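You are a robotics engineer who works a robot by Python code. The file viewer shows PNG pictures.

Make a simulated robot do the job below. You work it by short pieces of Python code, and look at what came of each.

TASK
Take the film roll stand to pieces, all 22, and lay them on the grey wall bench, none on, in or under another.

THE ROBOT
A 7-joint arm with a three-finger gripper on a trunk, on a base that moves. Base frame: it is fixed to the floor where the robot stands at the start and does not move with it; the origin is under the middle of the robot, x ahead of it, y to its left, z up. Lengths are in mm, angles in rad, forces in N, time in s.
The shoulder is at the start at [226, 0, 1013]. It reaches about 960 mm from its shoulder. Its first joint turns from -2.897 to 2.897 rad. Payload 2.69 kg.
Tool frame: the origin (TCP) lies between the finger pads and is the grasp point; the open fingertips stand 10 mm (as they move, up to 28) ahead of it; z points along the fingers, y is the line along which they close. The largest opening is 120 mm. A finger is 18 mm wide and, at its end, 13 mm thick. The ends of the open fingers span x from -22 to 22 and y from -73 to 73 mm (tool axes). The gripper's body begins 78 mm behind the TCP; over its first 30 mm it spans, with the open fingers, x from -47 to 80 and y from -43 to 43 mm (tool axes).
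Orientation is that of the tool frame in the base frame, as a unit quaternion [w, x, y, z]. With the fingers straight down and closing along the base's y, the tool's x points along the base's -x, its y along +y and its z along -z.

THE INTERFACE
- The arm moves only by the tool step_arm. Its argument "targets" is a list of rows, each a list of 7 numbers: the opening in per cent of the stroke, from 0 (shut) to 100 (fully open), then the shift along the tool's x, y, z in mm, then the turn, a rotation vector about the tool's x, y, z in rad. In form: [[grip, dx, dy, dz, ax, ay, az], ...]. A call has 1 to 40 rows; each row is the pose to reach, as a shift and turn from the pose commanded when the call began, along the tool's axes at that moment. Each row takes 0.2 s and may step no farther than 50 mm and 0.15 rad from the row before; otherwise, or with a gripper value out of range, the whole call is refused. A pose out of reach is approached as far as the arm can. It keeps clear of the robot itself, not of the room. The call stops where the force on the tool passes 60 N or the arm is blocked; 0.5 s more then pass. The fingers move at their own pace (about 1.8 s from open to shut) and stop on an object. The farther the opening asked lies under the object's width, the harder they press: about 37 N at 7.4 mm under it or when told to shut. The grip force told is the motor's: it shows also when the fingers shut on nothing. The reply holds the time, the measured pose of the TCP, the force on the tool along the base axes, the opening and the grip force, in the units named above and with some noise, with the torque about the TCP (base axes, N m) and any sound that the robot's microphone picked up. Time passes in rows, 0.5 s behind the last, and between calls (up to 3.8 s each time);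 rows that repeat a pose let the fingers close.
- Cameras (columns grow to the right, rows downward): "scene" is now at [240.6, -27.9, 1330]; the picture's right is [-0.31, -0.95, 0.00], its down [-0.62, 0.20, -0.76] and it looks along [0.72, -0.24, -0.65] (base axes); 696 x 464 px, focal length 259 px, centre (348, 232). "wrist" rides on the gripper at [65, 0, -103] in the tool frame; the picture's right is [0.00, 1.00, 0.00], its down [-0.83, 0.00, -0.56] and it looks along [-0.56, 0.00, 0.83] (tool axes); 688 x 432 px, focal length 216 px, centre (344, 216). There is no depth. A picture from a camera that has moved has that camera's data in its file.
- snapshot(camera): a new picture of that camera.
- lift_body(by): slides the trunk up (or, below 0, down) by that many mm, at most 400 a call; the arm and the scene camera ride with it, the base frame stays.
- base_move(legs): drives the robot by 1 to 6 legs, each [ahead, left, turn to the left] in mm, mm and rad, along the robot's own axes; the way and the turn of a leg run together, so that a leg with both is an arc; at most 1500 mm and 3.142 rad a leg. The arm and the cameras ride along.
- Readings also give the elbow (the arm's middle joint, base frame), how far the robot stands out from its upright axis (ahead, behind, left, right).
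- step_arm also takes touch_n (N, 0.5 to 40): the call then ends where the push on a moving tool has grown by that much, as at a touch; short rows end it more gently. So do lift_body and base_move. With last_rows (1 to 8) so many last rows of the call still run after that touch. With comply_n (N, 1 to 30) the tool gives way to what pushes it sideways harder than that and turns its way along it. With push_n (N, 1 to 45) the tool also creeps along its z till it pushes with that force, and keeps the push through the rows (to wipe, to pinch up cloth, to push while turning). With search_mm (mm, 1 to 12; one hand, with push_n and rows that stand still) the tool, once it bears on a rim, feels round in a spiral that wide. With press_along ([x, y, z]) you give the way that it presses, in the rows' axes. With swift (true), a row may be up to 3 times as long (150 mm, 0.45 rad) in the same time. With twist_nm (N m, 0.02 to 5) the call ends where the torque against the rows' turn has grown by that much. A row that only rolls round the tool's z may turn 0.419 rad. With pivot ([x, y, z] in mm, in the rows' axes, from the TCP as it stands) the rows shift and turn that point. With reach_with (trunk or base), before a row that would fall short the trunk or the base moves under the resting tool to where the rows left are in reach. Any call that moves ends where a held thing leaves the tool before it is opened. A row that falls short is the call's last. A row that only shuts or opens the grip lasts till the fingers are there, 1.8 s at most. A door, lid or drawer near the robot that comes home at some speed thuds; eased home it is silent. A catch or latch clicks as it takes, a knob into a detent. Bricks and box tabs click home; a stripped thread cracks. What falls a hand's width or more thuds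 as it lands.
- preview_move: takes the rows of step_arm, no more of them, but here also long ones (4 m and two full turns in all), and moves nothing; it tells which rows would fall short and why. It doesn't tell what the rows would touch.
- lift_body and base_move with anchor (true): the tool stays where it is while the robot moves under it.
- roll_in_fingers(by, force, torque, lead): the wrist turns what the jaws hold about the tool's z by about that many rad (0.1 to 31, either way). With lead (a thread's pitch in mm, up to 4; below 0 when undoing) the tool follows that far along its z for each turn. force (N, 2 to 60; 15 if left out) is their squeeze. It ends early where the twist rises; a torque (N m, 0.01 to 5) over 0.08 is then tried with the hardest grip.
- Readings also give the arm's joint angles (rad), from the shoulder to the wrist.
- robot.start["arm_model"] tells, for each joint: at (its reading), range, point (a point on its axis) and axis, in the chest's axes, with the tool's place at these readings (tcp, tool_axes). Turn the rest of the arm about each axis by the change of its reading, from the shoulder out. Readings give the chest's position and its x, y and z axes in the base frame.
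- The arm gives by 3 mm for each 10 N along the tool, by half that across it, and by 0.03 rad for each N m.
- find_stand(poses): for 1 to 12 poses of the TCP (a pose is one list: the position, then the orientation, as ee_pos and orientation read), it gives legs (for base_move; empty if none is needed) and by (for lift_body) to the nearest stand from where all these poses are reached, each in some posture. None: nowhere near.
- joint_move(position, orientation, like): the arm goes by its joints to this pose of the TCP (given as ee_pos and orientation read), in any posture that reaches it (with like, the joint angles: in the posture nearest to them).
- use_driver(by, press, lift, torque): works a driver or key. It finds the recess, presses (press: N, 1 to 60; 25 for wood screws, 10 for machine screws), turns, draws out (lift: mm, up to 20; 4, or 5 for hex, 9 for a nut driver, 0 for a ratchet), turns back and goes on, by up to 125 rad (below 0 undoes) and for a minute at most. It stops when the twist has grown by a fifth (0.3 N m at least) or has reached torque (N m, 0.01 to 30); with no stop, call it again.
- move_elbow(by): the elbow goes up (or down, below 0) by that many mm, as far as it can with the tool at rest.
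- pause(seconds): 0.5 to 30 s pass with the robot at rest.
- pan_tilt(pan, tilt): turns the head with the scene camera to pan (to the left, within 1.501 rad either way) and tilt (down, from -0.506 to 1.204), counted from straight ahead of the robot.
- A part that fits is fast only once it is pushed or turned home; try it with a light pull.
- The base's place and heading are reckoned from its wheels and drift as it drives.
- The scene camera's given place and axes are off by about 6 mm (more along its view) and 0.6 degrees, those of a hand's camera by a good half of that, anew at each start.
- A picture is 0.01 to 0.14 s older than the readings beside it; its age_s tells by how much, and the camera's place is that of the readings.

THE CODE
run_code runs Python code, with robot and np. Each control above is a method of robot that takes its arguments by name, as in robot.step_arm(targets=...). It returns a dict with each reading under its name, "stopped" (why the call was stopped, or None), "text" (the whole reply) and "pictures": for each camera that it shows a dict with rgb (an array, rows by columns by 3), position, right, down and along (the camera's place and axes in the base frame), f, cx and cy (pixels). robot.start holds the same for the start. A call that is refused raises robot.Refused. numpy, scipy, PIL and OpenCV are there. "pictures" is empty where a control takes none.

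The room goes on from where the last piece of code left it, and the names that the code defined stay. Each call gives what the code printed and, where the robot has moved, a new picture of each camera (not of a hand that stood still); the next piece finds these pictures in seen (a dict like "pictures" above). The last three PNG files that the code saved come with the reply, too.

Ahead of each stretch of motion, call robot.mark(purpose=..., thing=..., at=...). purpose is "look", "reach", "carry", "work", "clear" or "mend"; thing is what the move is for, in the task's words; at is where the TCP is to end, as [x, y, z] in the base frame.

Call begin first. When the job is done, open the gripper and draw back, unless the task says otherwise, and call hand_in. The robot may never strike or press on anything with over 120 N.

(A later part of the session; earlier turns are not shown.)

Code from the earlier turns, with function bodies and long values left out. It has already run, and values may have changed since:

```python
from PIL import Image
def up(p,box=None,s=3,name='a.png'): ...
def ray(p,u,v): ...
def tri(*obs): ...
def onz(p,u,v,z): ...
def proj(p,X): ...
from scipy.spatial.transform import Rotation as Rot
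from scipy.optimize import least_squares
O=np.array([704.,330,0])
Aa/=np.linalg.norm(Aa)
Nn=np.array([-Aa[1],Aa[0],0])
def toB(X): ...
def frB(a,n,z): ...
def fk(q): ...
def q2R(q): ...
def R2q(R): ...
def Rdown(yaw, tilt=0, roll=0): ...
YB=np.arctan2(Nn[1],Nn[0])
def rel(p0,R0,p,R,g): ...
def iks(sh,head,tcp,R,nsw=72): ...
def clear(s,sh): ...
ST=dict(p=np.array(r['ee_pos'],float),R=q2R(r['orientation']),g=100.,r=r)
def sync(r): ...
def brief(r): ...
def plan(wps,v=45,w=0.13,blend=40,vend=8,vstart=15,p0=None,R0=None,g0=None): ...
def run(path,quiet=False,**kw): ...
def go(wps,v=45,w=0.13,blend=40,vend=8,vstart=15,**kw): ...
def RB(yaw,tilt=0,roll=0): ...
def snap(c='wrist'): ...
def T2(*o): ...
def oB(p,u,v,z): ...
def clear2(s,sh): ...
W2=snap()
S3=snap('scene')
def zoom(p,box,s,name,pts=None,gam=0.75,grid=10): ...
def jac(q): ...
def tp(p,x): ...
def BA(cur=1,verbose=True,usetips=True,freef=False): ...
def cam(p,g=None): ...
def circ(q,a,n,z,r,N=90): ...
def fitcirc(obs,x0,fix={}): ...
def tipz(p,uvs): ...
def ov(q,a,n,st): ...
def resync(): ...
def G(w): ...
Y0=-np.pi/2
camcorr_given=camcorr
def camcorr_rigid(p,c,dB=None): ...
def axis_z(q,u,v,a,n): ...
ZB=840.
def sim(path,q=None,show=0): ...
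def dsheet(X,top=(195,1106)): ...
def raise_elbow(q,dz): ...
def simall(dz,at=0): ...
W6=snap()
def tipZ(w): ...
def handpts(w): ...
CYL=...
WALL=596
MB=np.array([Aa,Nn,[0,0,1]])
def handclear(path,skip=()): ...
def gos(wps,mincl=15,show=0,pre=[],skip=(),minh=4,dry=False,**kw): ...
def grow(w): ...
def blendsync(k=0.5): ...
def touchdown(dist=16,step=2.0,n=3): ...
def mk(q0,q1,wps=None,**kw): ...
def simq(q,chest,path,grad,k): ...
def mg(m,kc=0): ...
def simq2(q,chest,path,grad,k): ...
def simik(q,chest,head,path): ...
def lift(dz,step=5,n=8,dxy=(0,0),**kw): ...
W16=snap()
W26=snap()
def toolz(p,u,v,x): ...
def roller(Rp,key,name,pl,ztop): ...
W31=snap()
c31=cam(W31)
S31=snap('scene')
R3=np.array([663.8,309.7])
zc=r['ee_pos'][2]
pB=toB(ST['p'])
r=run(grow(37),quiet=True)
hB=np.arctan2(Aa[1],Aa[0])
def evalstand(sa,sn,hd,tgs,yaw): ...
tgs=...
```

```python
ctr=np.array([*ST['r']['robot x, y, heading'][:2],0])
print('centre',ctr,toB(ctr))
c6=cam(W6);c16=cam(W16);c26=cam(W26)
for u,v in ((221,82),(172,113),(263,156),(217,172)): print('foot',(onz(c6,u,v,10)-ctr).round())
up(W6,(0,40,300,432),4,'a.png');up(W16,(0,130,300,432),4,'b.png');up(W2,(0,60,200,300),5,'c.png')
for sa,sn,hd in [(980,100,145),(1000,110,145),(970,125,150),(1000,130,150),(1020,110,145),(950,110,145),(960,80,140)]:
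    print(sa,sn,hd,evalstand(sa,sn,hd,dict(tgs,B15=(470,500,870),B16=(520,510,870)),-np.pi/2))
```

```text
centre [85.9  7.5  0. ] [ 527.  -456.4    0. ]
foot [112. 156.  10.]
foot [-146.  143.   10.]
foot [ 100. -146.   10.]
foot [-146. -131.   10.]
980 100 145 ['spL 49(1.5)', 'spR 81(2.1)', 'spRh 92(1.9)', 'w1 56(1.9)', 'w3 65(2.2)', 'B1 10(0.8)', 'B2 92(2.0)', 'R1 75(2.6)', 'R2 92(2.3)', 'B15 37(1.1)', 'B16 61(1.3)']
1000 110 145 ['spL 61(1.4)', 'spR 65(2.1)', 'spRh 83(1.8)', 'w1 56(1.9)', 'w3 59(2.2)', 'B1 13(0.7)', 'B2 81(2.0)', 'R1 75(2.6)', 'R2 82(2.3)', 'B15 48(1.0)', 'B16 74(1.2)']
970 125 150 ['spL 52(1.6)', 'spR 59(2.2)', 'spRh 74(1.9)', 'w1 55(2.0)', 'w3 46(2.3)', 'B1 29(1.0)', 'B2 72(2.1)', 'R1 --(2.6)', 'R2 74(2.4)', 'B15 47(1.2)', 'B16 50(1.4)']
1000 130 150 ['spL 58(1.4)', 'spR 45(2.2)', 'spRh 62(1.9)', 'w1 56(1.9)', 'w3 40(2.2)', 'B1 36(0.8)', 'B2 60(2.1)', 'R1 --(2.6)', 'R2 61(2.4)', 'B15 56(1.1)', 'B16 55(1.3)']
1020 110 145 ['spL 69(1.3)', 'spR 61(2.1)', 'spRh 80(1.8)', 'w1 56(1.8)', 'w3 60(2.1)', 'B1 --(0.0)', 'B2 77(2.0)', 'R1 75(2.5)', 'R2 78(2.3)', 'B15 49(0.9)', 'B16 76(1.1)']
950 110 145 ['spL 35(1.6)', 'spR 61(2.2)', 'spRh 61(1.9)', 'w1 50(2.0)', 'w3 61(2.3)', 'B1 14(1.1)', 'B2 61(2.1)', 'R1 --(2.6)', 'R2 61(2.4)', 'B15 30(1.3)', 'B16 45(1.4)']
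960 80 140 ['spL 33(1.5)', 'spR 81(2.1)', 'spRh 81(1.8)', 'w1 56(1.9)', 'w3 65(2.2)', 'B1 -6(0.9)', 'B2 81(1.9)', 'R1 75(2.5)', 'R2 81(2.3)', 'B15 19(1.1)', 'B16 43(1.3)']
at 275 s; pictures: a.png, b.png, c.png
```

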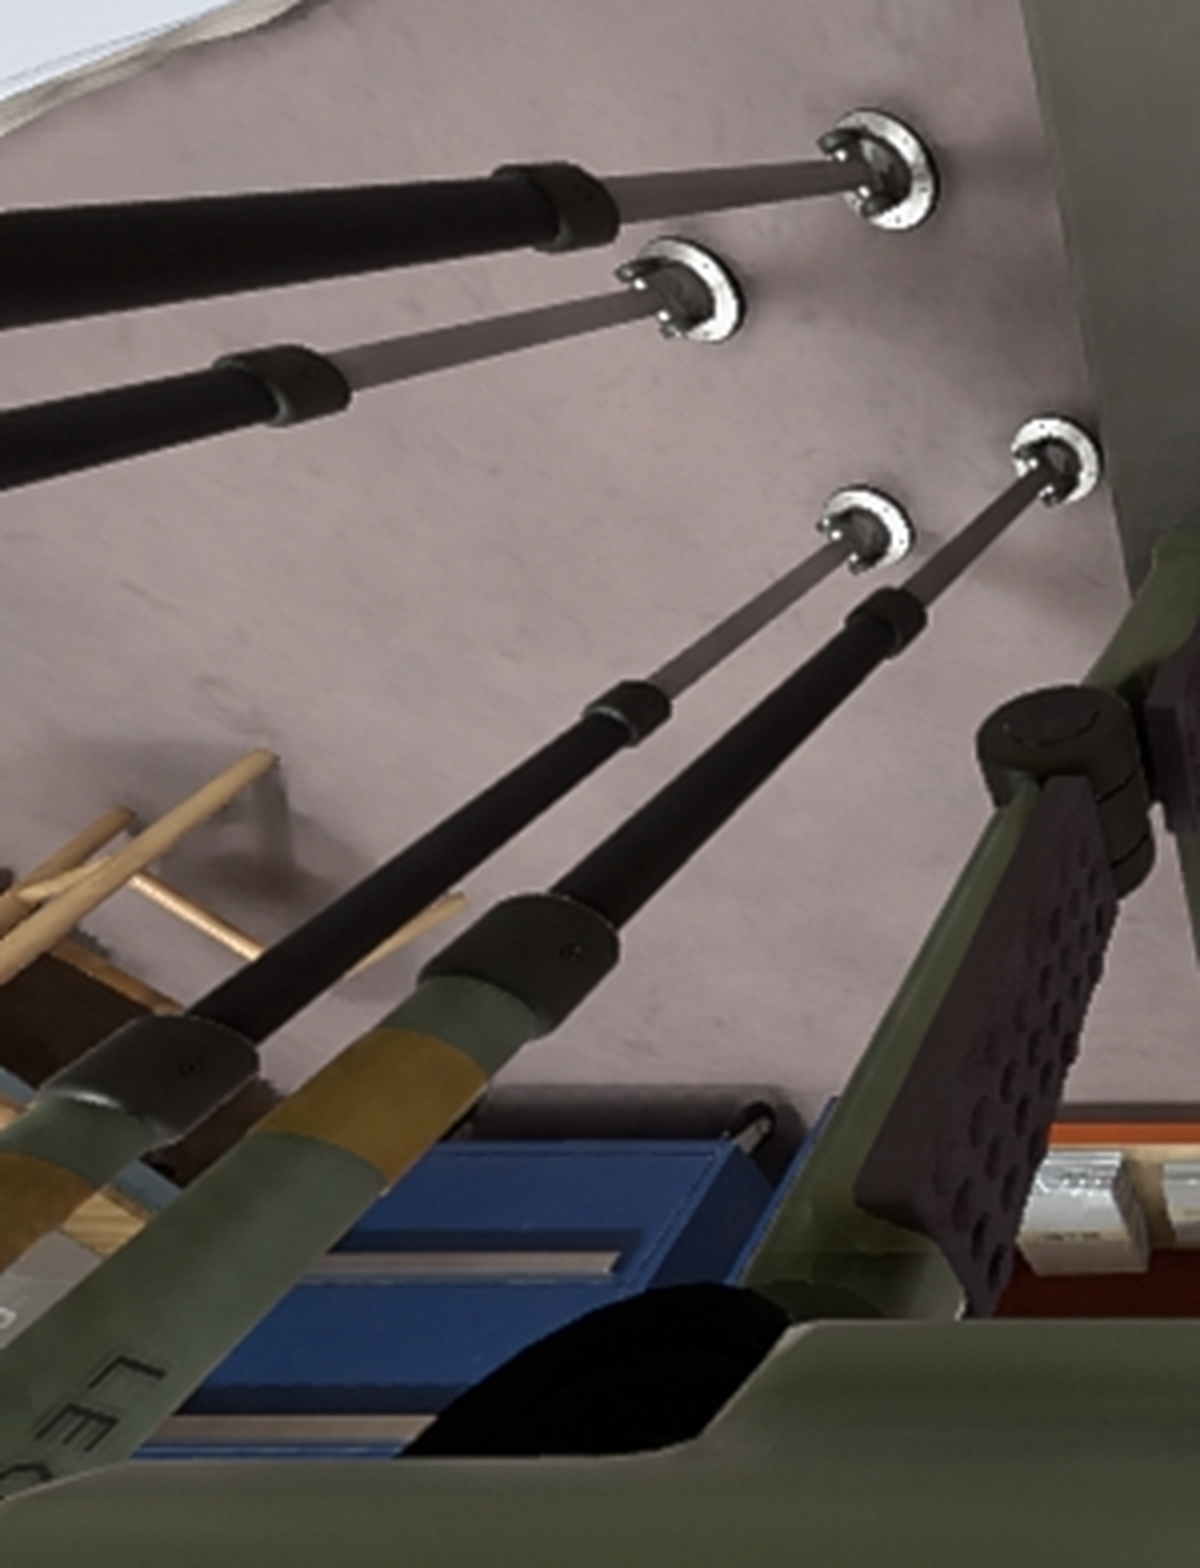

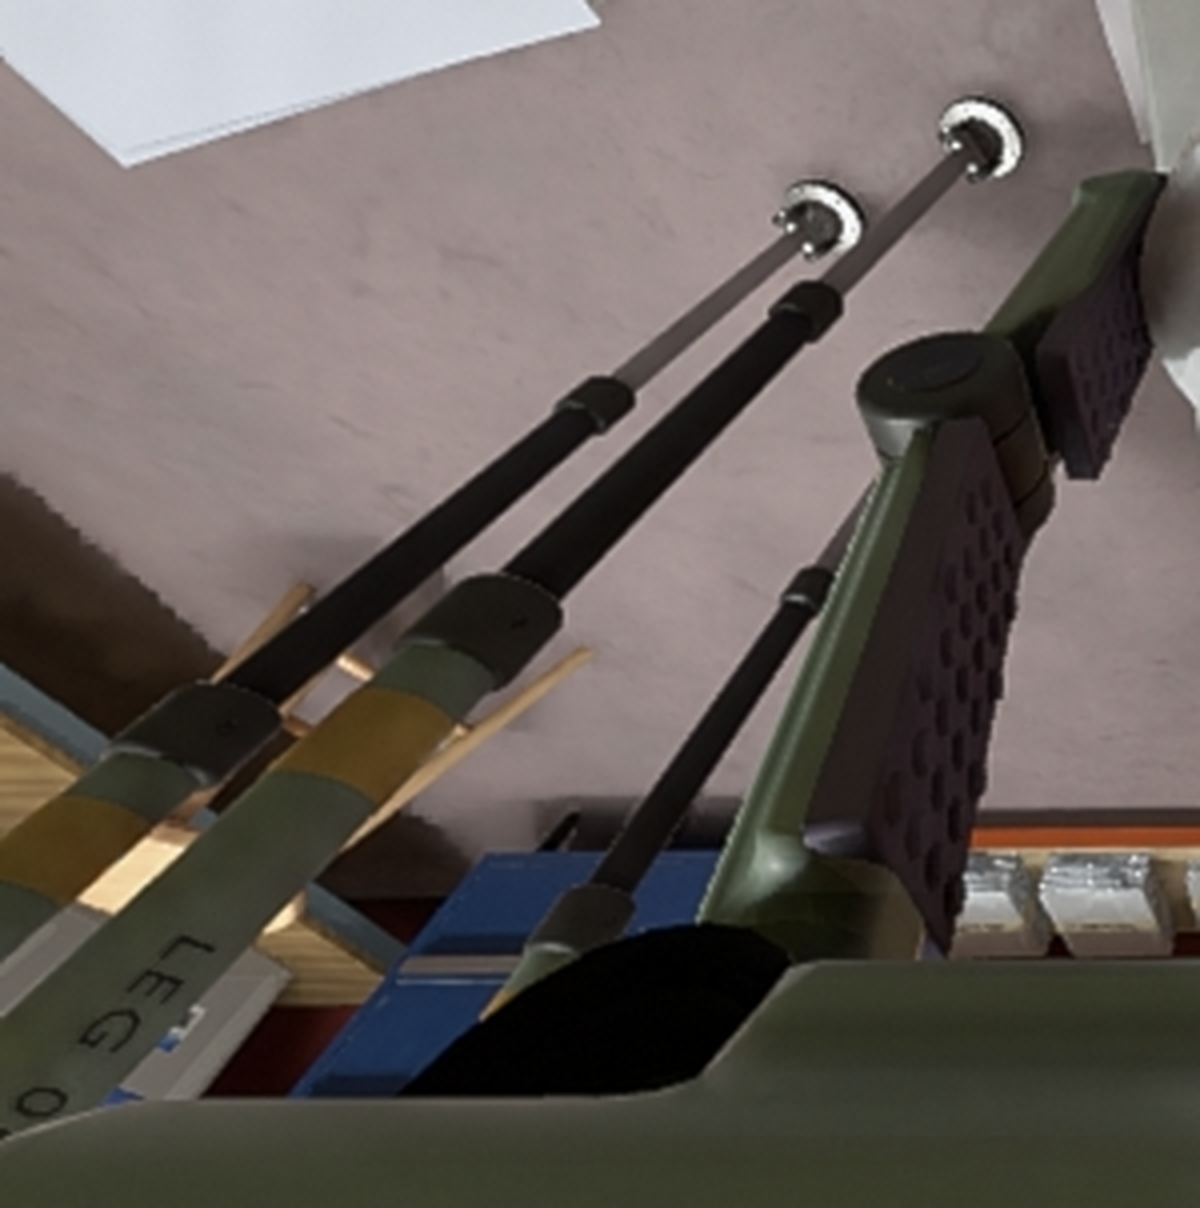

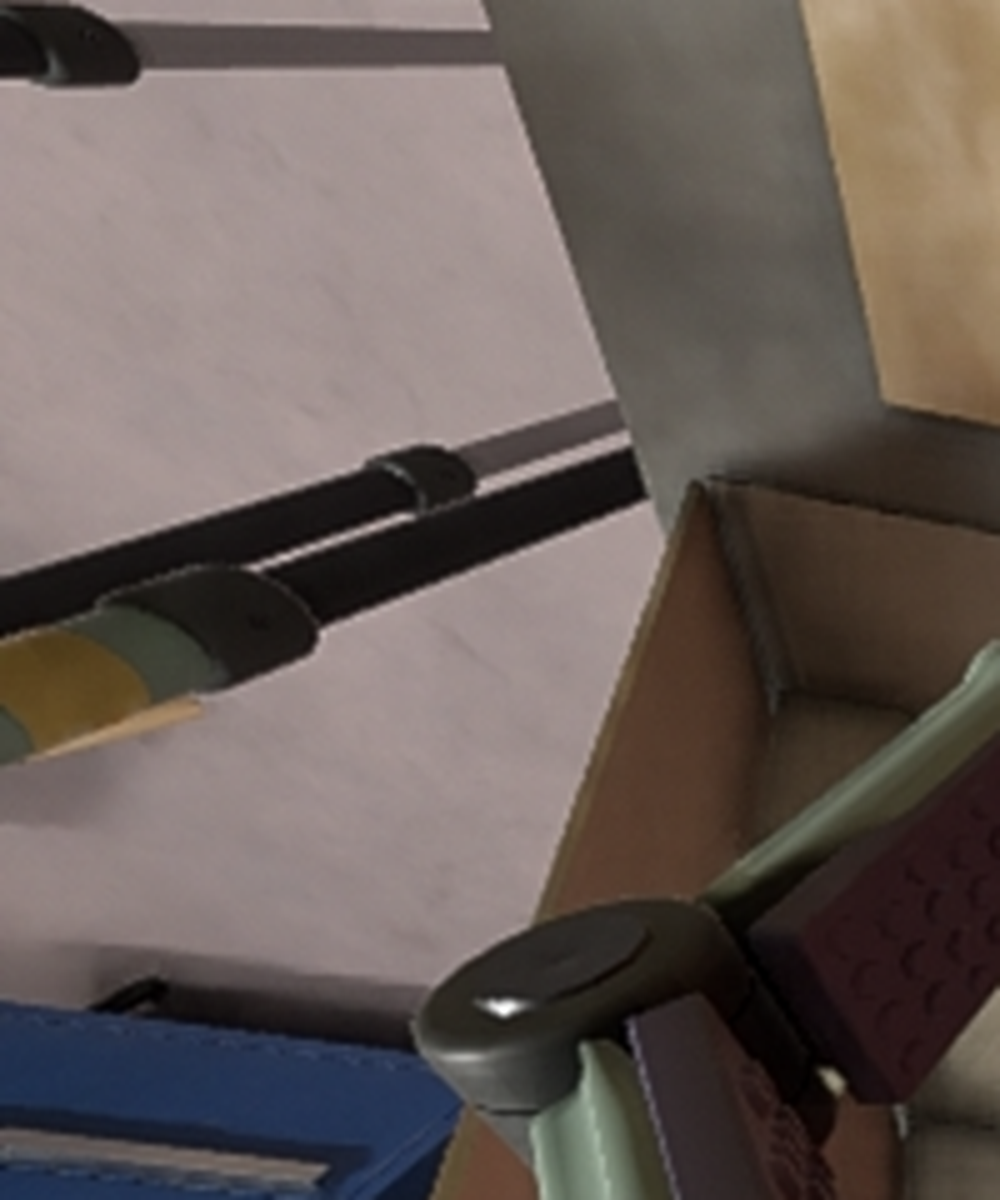

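```python
print('stool',[oB(c6,u,v,0) for u,v in ((68,230),(116,265),(32,243))],'cab',oB(c6,192,318,0))
pB=toB(ST['p'])
wps=[(frB(pB[0],pB[1],985),RB(Y0),None),(frB(330,50,1020),None,G(52)),(frB(515,24,1020),None,None)]
pp=gos(wps,blend=[14,60],skip=('rol3',),dry=True);o=sim(pp);print(o[-1]['q'].round(2))
print(robot.preview_move(targets=[rel(ST['p'],ST['R'],*x) for x in pp])['text'])
x0,y0,h0=ST['r']['robot x, y, heading']
def leg_to(pose,a,n,hd):
    x,y,h=pose;T_=frB(a,n,0);d=np.array([T_[0]-x,T_[1]-y]);dh=hB+np.radians(hd)-h
    # constant twist (arc)
    c,s=np.cos(h),np.sin(h);dl=np.array([c*d[0]+s*d[1],-s*d[0]+c*d[1]])
    if abs(dh)>1e-6:
        V=np.array([[np.sin(dh),-(1-np.cos(dh))],[1-np.cos(dh),np.sin(dh)]])/dh;v=np.linalg.solve(V,dl)
    else: v=dl
    return [float(v[0]),float(v[1]),float(dh)],(T_[0],T_[1],h+dh),dl
def sweep(pose,leg,N=12,arc=True):
    x,y,h=pose;out=[]
    for i in range(N*10):
        hh=h+leg[2]/(N*20) if arc else pose[2]
        x+=(np.cos(hh)*leg[0]-np.sin(hh)*leg[1])/(N*10);y+=(np.sin(hh)*leg[0]+np.cos(hh)*leg[1])/(N*10);h+=leg[2]/(N*10)
        if i%10==9: out.append((x,y,h))
    return out
l1,p1,_=leg_to((x0,y0,h0),1130,-400,111.5);l2,p2,dl=leg_to(p1,1200,-15,147)
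print(np.round(l1,3),np.round(l2,3),dl)
for arc in (True,False):
  for (x,y,h) in (sweep((x0,y0,h0),l1,4) if arc else [])+sweep(p1,l2,6,arc):
    Rz=Rot.from_euler('z',h-h0).as_matrix();mv=lambda X:Rz@(X-np.array([x0,y0,0]))+np.array([x,y,0])
    s={k:toB(mv(frB(*o[-1][k]))) for k in ('E','W','U','F','sh')}
    hc=handclear([(mv(pp[-1][0]),Rz@pp[-1][1],40)]);c=toB([x,y,0])
    print(arc,c[:2],'corner',int(np.hypot(max(0,c[0]-888),c[1]-18)),'tcp',toB(mv(pp[-1][0]))[:2],'E',s['E'][:2],'arm',int(clear2(s,s['sh'])),'hand',int(min(hc.values())))
```

```text
stool [array([ 1055.4, -1517.8,     0. ]), array([ 1337. , -1408.5,     0. ]), array([ 1152.8, -1803.9,     0. ])] cab [ 1930.  -1151.8     0. ]
rows 12 min arm clearance 55 end 177 ik err 0.0 pred elbow [ 783.6 -184.7 1132.3] {'rib505': 0, 'rol2': 20}
[ 1.85  1.78 -0.93  2.31 -0.96  1.86 -0.58]
every row is in reach
[-1.68792e+02 -5.81609e+02 -1.00000e-03] [ 257.958 -302.616    0.62 ] [ 332.5556778  -206.23220205]
True [ 677.8 -442.2] corner 460 tcp [665.9  38.2] E [ 934.4 -170.6] arm 166 hand 49
True [ 828.5 -428.1] corner 446 tcp [816.7  52.3] E [1085.2 -156.6] arm 156 hand 37
True [ 979.3 -414. ] corner 441 tcp [967.6  66.4] E [1236.  -142.5] arm 184 hand 93
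True [1130. -400.] corner 482 tcp [1118.4   80.4] E [1386.8 -128.5] arm 286 hand 194
True [1158.1 -340. ] corner 448 tcp [1097.1  136.6] E [1385.6  -43.5] arm 253 hand 159
True [1179.9 -277.4] corner 415 tcp [1070.   190.4] E [1375.6   40.9] arm 224 hand 127
True [1195.1 -213. ] corner 384 tcp [1037.6  241. ] E [1356.9  123.9] arm 201 hand 102
True [1203.5 -147.3] corner 356 tcp [1000.1  288.1] E [1329.8  204.5] arm 180 hand 84
True [1205.2  -81. ] corner 332 tcp [957.9 331. ] E [1294.5  281.8] arm 148 hand 78
True [1200.  -15.] corner 313 tcp [911.6 369.4] E [1251.5  355.1] arm 117 hand 96
False [1161.2 -341.5] corner 451 tcp [1100.1  135.1] E [1388.7  -45. ] arm 255 hand 162
False [1192.3 -283. ] corner 428 tcp [1082.5  184.8] E [1388.    35.3] arm 235 hand 139
False [1223.5 -224.5] corner 413 tcp [1066.   229.5] E [1385.4  112.3] arm 223 hand 126
False [1254.7 -166.1] corner 410 tcp [1051.2  269.3] E [1380.9  185.7] arm 219 hand 123
False [1285.8 -107.6] corner 417 tcp [1038.6  304.5] E [1375.2  255.3] arm 221 hand 126
False [1317.   -49.1] corner 434 tcp [1028.6  335.3] E [1368.5  321.1] arm 199 hand 135
at 275 s; pictures: scene, wrist
```

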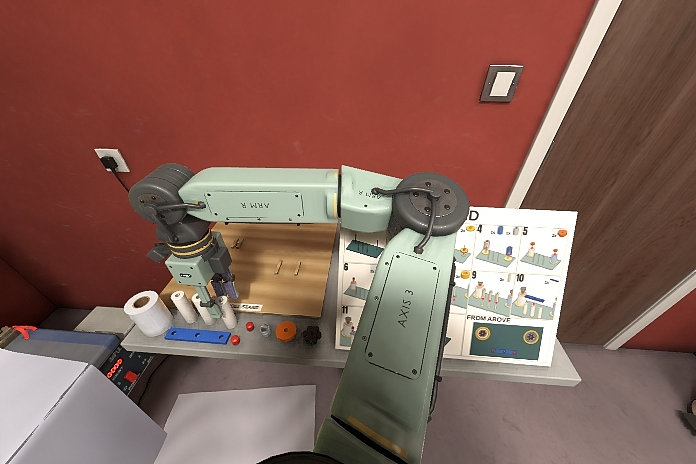

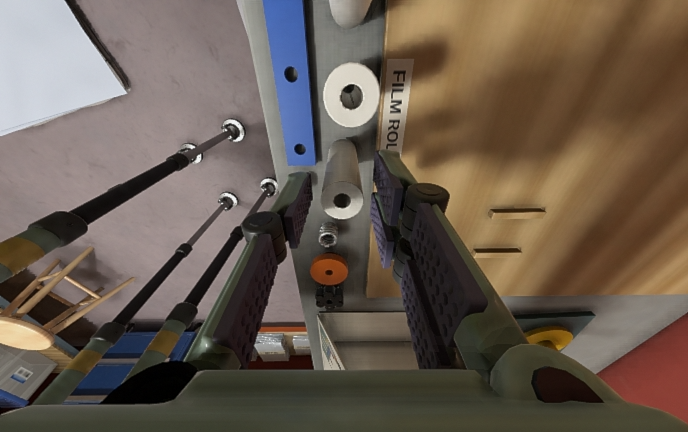

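```python
def handclear(path,skip=()):
    best={}
    for p,R,g in path:
        X=(p+handpts(max(g*1.2,ST.get('hold',0)))@R.T-O)@MB.T
        d={'sheet':dsheet(X).min(),'wall':WALL-X[:,1].max()}
        for ra in (505,755):
            t=np.clip((X[:,2]-843)/(1050-843),0,1);ne=225+(165-225)*t;nf=44+(165-44)*t
            d['rib%d'%ra]=np.sqrt((X[:,0]-ra)**2+np.maximum(0,np.maximum(X[:,1]-ne,nf-X[:,1]))**2+np.maximum(0,X[:,2]-1050)**2).min()
        for k,(a,n,r_,zt) in CYL.items():
            if k in skip: continue
            dr=np.hypot(X[:,0]-a,X[:,1]-n)-r_;dz=X[:,2]-zt
            d[k]=np.where((dr<0)&(dz<0),np.maximum(dr,dz),np.hypot(np.maximum(dr,0),np.maximum(dz,0))).min()
        for k,v in d.items(): best[k]=min(best.get(k,1e9),v)
    return best
robot.mark(purpose="clear",thing="third roller",at=list(frB(515,24,1020)))
r=gos(wps,blend=[14,60],skip=('rol3',))
S32=snap('scene');zoom(S32,(100,250,350,380),5,'b.png')
print(r['stands out'])
```

```text
rows 12 min arm clearance 55 end 177 ik err 0.0 pred elbow [ 783.6 -184.7 1132.3] {'rol2': 20}
t 278.0 B [ 513.4   25.6 1021.1] z-axis [-0.001  0.002 -1.   ] yaw -1.57 F [-0.4, 0.3, -0.4] T [0.04, 0.01, -0.01] w 51.8 gf 0.2 elb [ 774.2 -202.2 1157.9] q [1.904, 1.874, -0.962, 2.295, -0.925, 1.784, -0.637] trunk 1.0  
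   > joints allow a turn about the tool's z of: [0.175, -2.443]
   err [2.1 0.9 1.1] [ 0.0017  0.0011 -0.0008]
[503.0, 306.0, 306.0, 406.0]
at 278 s; pictures: scene, wrist, b.png
```

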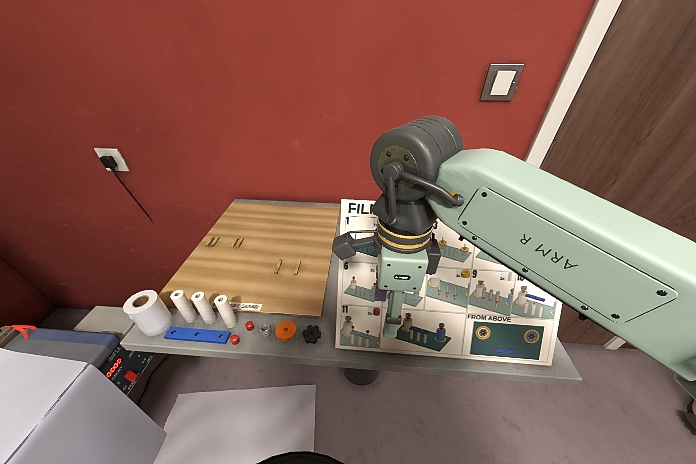

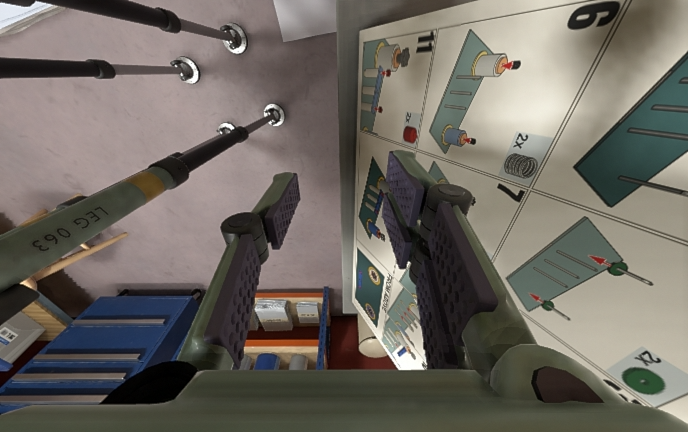

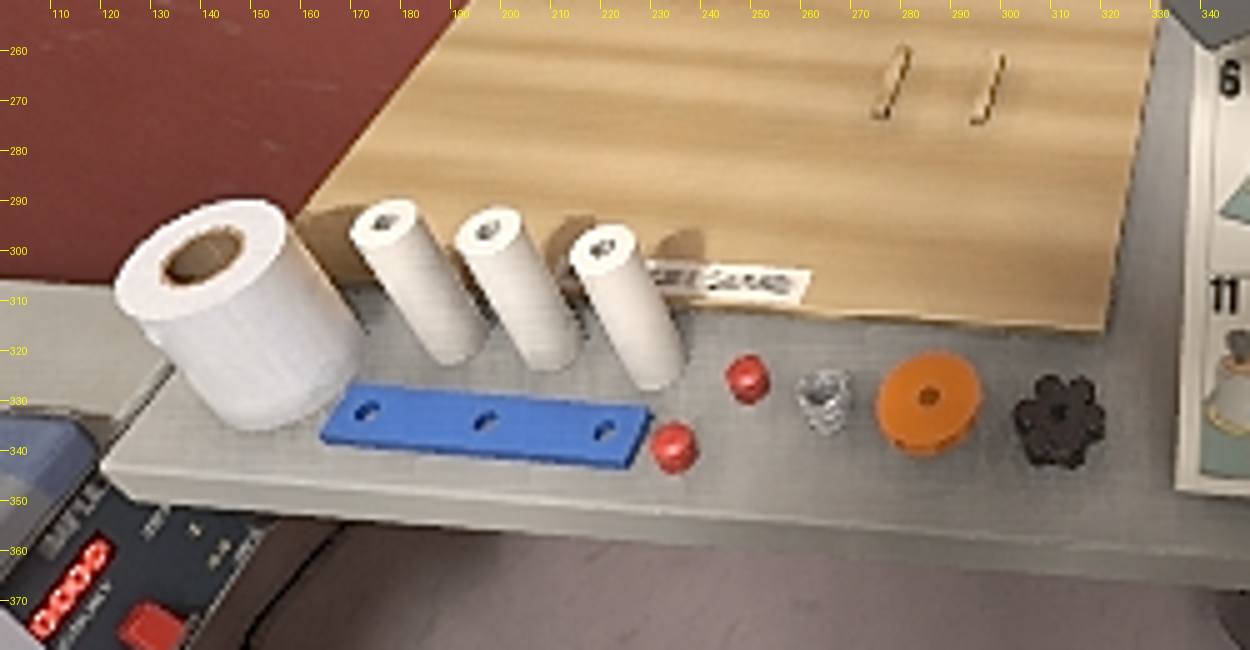

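```python
W32=snap();Image.fromarray(np.asarray(W32['rgb']).astype(np.uint8)).crop((350,0,688,410)).rotate(-90,expand=True).resize((1230,1014),Image.BICUBIC).save('c.png')
x0,y0,h0=ST['r']['robot x, y, heading']
l1,p1,_=leg_to((x0,y0,h0),1130,-460,111.5);l2,p2,dl=leg_to(p1,1195,-3,147)
print(np.round(l1,3),np.round(l2,3),p2)
robot.mark(purpose="reach",thing="right black knob",at=list(frB(905,380,1020)))
r=robot.base_move(legs=[l1,l2]);brief(r);sync(r);print(r['robot x, y, heading'],toB([*r['robot x, y, heading'][:2],0]),r['chest position'])
r_=robot.pan_tilt(pan=0.05,tilt=0.7)
W33=snap();S33=snap('scene')
up(W33,None,2,'a.png');up(S33,None,2,'b.png')
```

```text
[-2.24607e+02 -5.59593e+02 -1.00000e-03] [ 317.831 -344.973    0.62 ] (np.float64(262.19273450143254), np.float64(-780.3334364742326), np.float64(0.6186490589839655))
t 285.8 B [ 883.9  376.1 1019.8] z-axis [-0.004 -0.002 -1.   ] yaw -0.936 F [0.6, -0.1, -0.1] T [0.01, -0.02, -0.03] w 51.8 gf 0.2 elb [1232.2  345.9 1160.7] q [1.906, 1.874, -0.963, 2.297, -0.927, 1.785, -0.635] trunk 3.0  
[265.5, -761.2, 0.636] [1176.   -7.    0.] [366.4, -687.9, 1032.8]
at 287 s; pictures: scene, wrist, c.png, a.png, b.png
```

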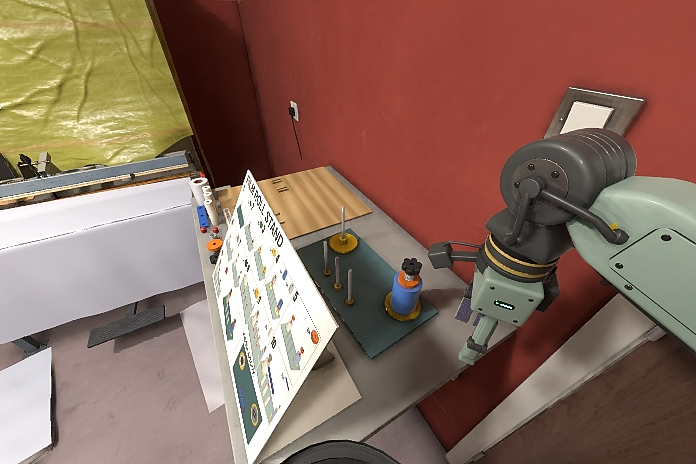

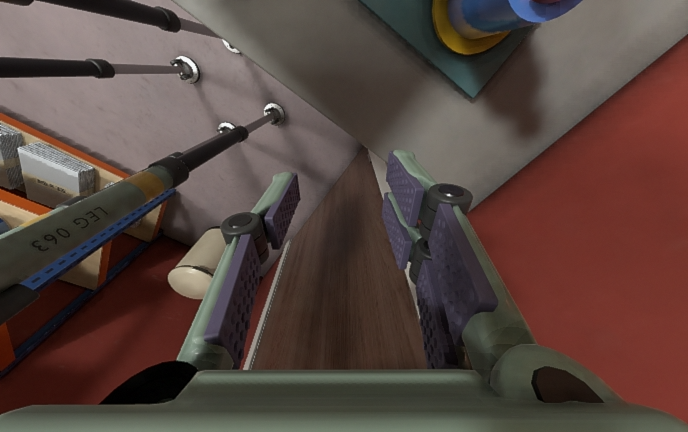

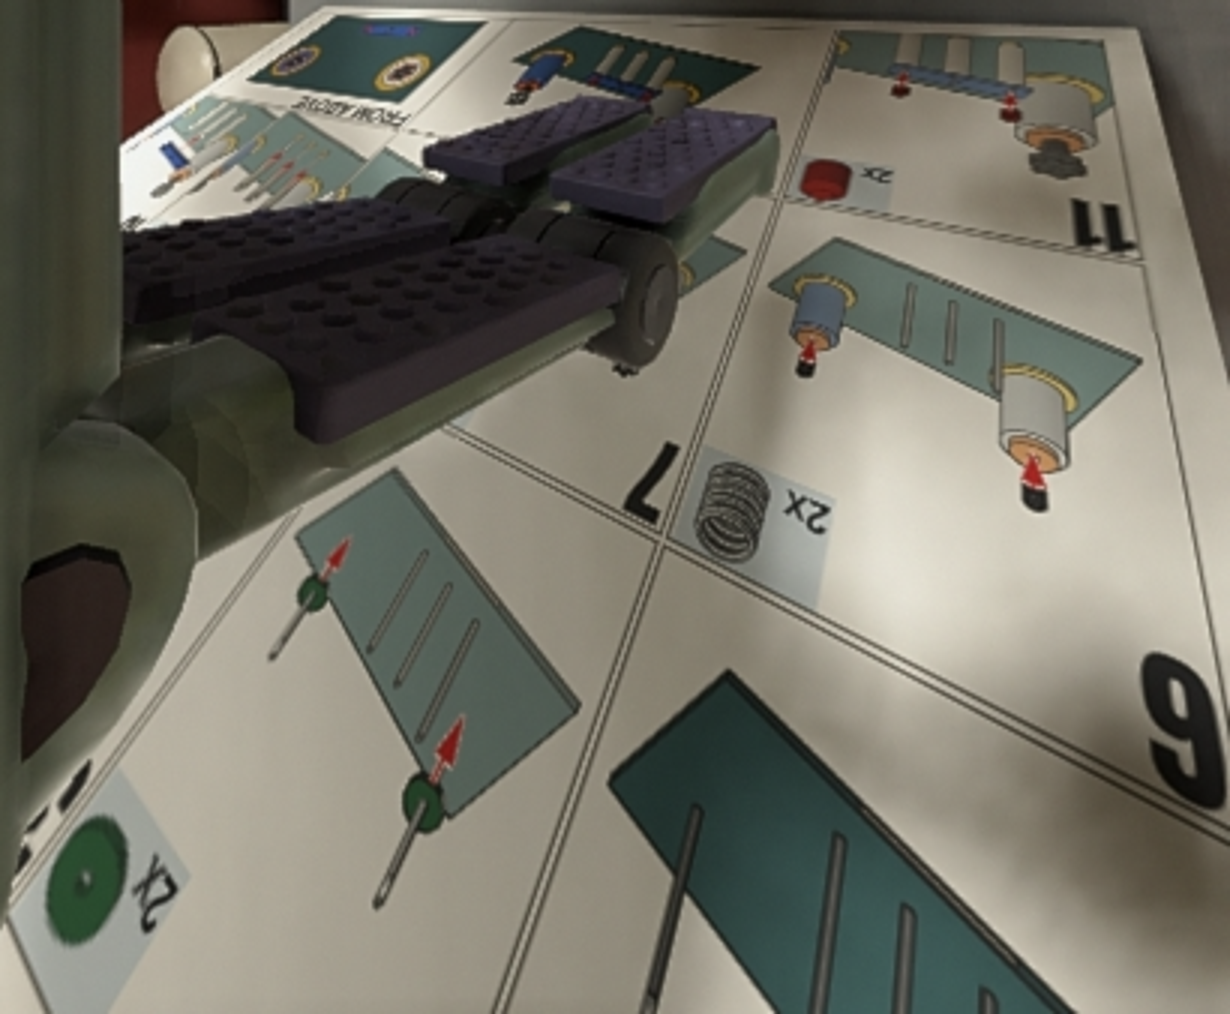

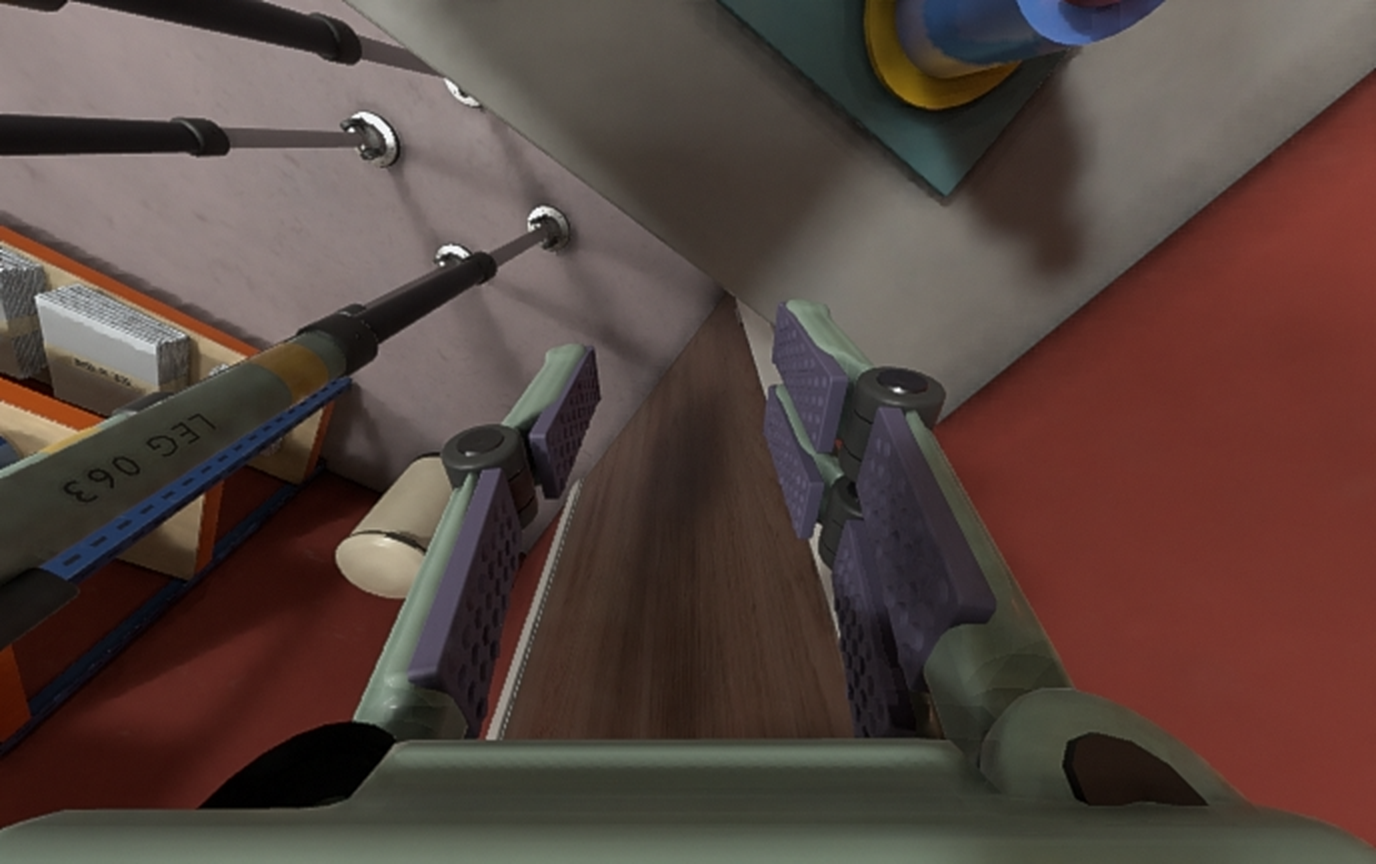

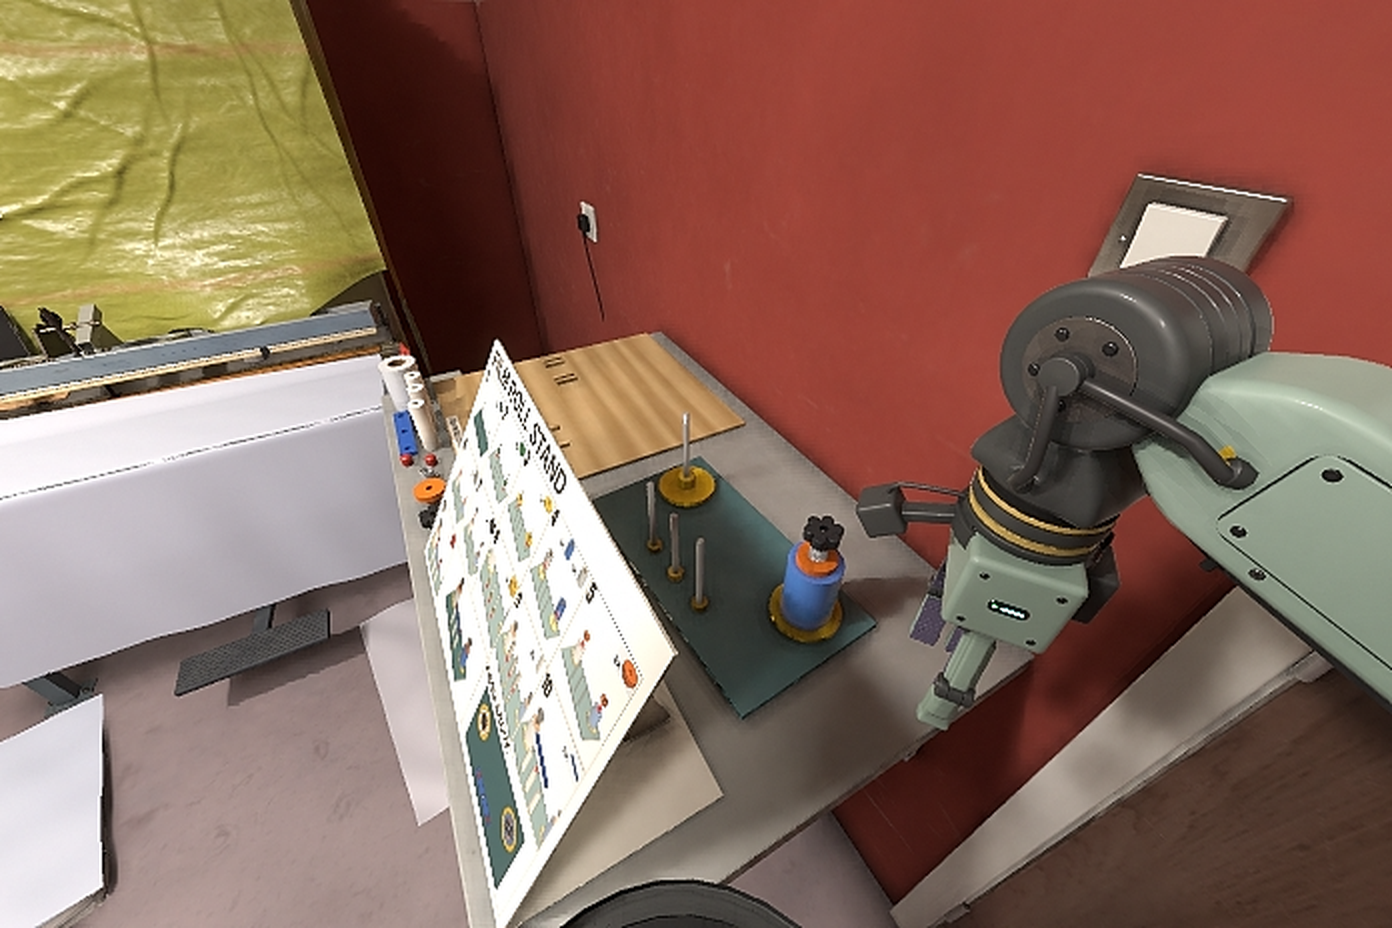

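```python
c33=cam(W33)
print('p4',oB(c33,473.5,98.5,849),'(778,473.6)')
print('plate edge',oB(c33,358,0,849),oB(c33,532,27,849))
print('right edge',[oB(c33,u,v,ZB) for u,v in ((173,0),(280,87),(388,162))])
print('wall',[oB(c33,u,v,ZB) for u,v in ((472,211),(580,122),(688,35))])
for n,(u,v,z) in dict(p2=(350.5,228.5,848),p3=(372,359,849),p4=(438,312,849),rodL=(343.2,206.8,981),knobR=(411.5,266,988),sheetTR=(339,326.5,1105),sheetTL=(249,170,1105),footBR=(361.5,397.5,842),boardBR=(372.7,211.5,845)).items(): print('S',n,oB(S33,u,v,z))
def onn(p,u,v,n):
    o,d=ray(p,u,v);t=(n-(o-O)@Nn)/(d@Nn);return toB(o+d*t)
print('switch S3',[onn(S3,u,v,598) for u,v in ((490,64),(523,65),(480,101),(512,102))])
print('switch S33',[onn(S33,u,v,598) for u,v in ((569.5,87),(646,99),(545,137))])
zoom(S33,(290,190,460,370),7,'a.png');zoom(S33,(530,70,660,150),8,'b.png')
```

```text
p4 [774.3 468.  849. ] (778,473.6)
plate edge [787.3 321.4 849. ] [707.1 461.7 849. ]
right edge [array([884.4, 184.9, 840. ]), array([888.6, 294.4, 840. ]), array([881.6, 445.3, 840. ])]
wall [array([863.6, 596.7, 840. ]), array([713.9, 593.1, 840. ]), array([617.6, 592.6, 840. ])]
S p2 [433.4 425.4 848. ]
S p3 [795.2 267.8 849. ]
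S p4 [780.5 450.2 849. ]
S rodL [491.1 370.9 981. ]
S knobR [734.7 385.8 988. ]
S sheetTR [ 838.9  180.8 1105. ]
S sheetTL [ 439.5  180.4 1105. ]
S footBR [839.  218.1 842. ]
S boardBR [388.1 536.3 845. ]
switch S3 [array([ 764. ,  598. , 1270.1]), array([ 846.7,  598. , 1268.6]), array([ 766.1,  598. , 1182.9]), array([ 852.9,  598. , 1181.8])]
switch S33 [array([ 756.8,  598. , 1270.9]), array([ 842.7,  598. , 1272.5]), array([ 756.7,  598. , 1199.8])]
at 287 s; pictures: a.png, b.png
```

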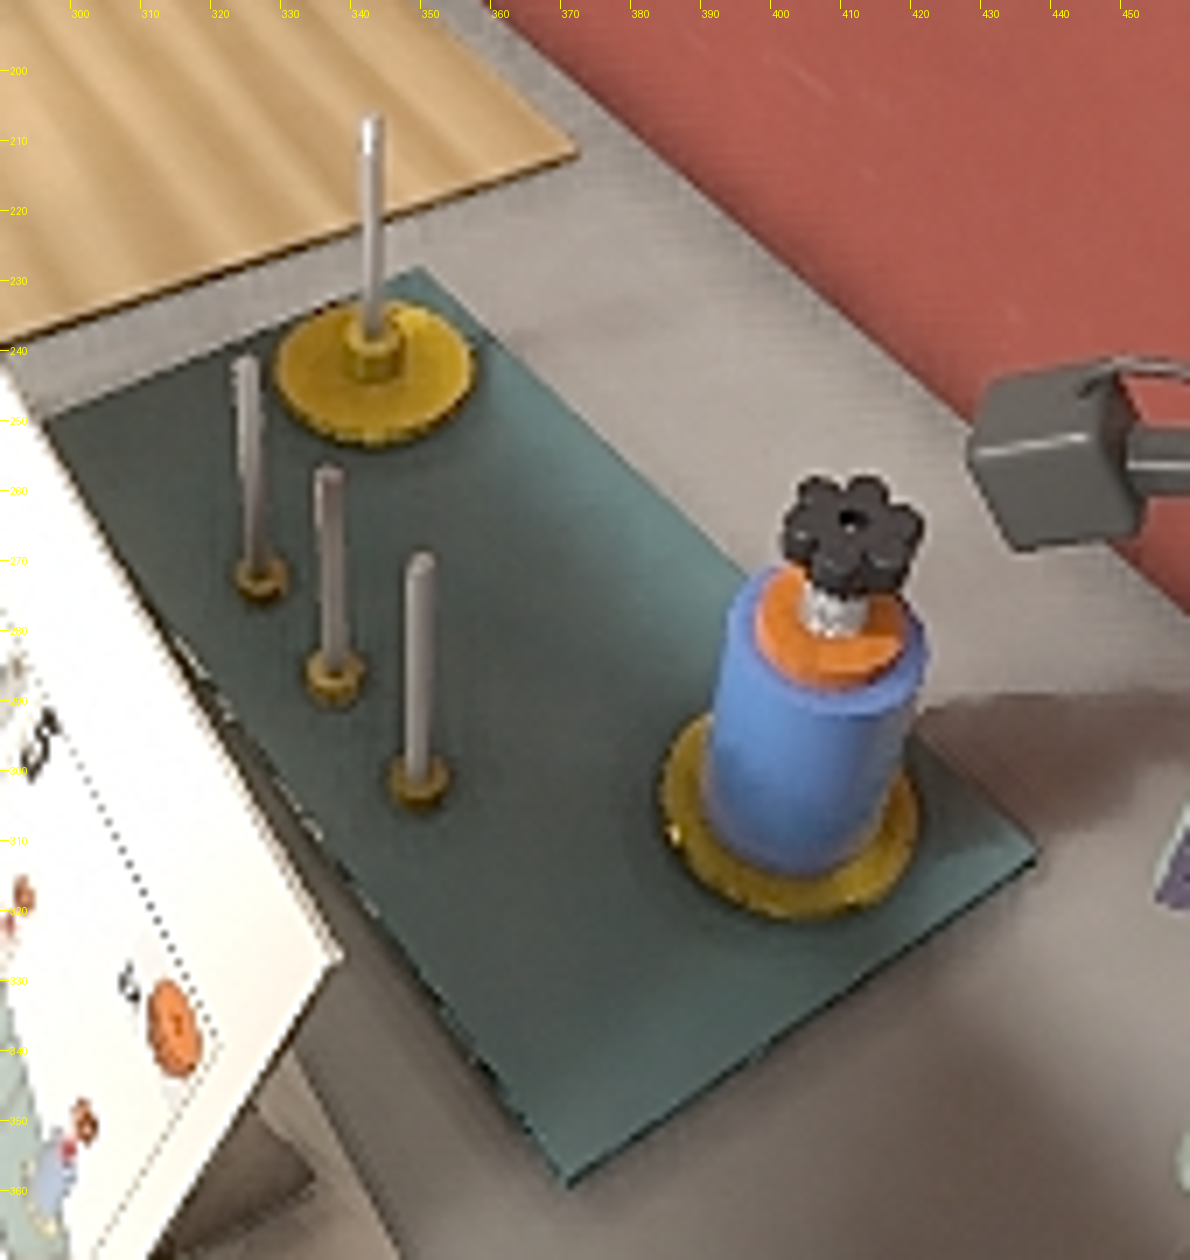

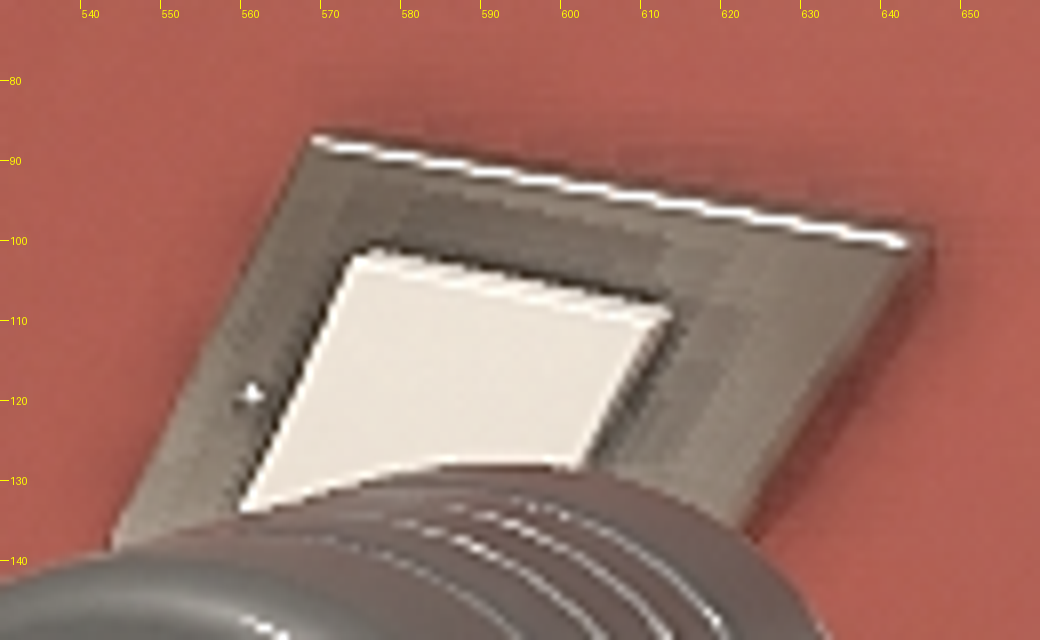

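```python
FR=[(O.copy(),Aa.copy(),Nn.copy(),YB)]
def reframe(ref,seen_at,dth):
    """the point with bench coords ref is now seen at seen_at (old frame); the frame turns by dth"""
    global O,Aa,Nn,YB,MB,hB
    X=frB(seen_at[0],seen_at[1],0);Rz=Rot.from_euler('z',dth).as_matrix()
    Aa=Rz@Aa;Nn=Rz@Nn;O=X-Aa*ref[0]-Nn*ref[1];YB=np.arctan2(Nn[1],Nn[0]);MB=np.array([Aa,Nn,[0,0,1]]);hB=np.arctan2(Aa[1],Aa[0])
reframe((778,473.6),(774.3,467.8),0.006)
def armB(r):
    ax=np.array(r['chest axes']).T;pts,axs,t,Rq=fk(r['joint angles']);return pts@ax.T+r['chest position'],axs@ax.T
pts,axs=armB(ST['r'])
def ring(q,c,ax,r_,N=50):
    e1=np.cross(ax,[0.1,0.2,1]);e1/=np.linalg.norm(e1);e2=np.cross(ax,e1)
    return [proj(q,c+r_*(e1*np.cos(t)+e2*np.sin(t))) for t in np.linspace(0,2*np.pi,N)]
# scene camera offset from known points
K=[((421.6,445.6,847),(350,228)),((793,285,849),(371.3,358.7)),((778,473.6,849),(438,311.7)),((480.2,391,981),(343.1,206.8)),((727.5,409.5,988),(411.7,264)),((560.6,301.3,961),(325,241.5)),((612,305.3,953),(336.7,257.3)),((663.8,309.7,961),(350,270)),((376,563.6,845),(372.7,211.8)),((436.3,257.4,849),(295.8,250.2)),((419.8,195,1105.5),(249,170))]
s=least_squares(lambda c:np.concatenate([(proj(camcorr_given(S33,c),frB(*X))-uv) for X,uv in K]+[c/np.array([8,8,20,.012,.012,.012])]),np.zeros(6));SC=s.x;print(SC.round(3),s.fun[:-6].round(1))
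s33=camcorr_given(S33,SC)
print('switch',[onn(s33,u,v,590) for u,v in ((569,87.5),(643.5,100.5),(544,137.5))],[onn(s33,u,v,585) for u,v in ((574,103),(611,110.5),(560,134))])
pp_=ring(s33,pts[5]+axs[5]*40,axs[5],42)+ring(s33,pts[5]-axs[5]*40,axs[5],42)+ring(s33,pts[5]+[0,0,-85],np.array([0,0,1.]),42)
zoom(s33,(410,100,696,380),5,'a.png',pp_,grid=20);print(toB(pts[5]),MB@axs[5],toB(pts[1]))
```

```text
[ 6.959e+00 -4.889e+00 -5.132e+00  8.000e-03 -2.000e-03 -9.000e-03] [-0.1  0.5  0.1 -0.8  0.2 -0.5  0.   0.1 -0.4  0.1  0.2  0.5  0.4  0.6
  0.5  0.4  0.7 -0.5 -1.4  0.6 -0.1 -0.8]
switch [array([ 769.4,  590. , 1285.2]), array([ 851. ,  590. , 1285.2]), array([ 768.5,  590. , 1216.5])] [array([ 786.4,  585. , 1269.7]), array([ 829.3,  585. , 1270. ]), array([ 788.8,  585. , 1228.8])]
[ 886.7  381.  1255.5] [-0.00768101 -0.99994104  0.00206183] [ 987.5  117.5 1032.8]
at 287 s; pictures: a.png
```

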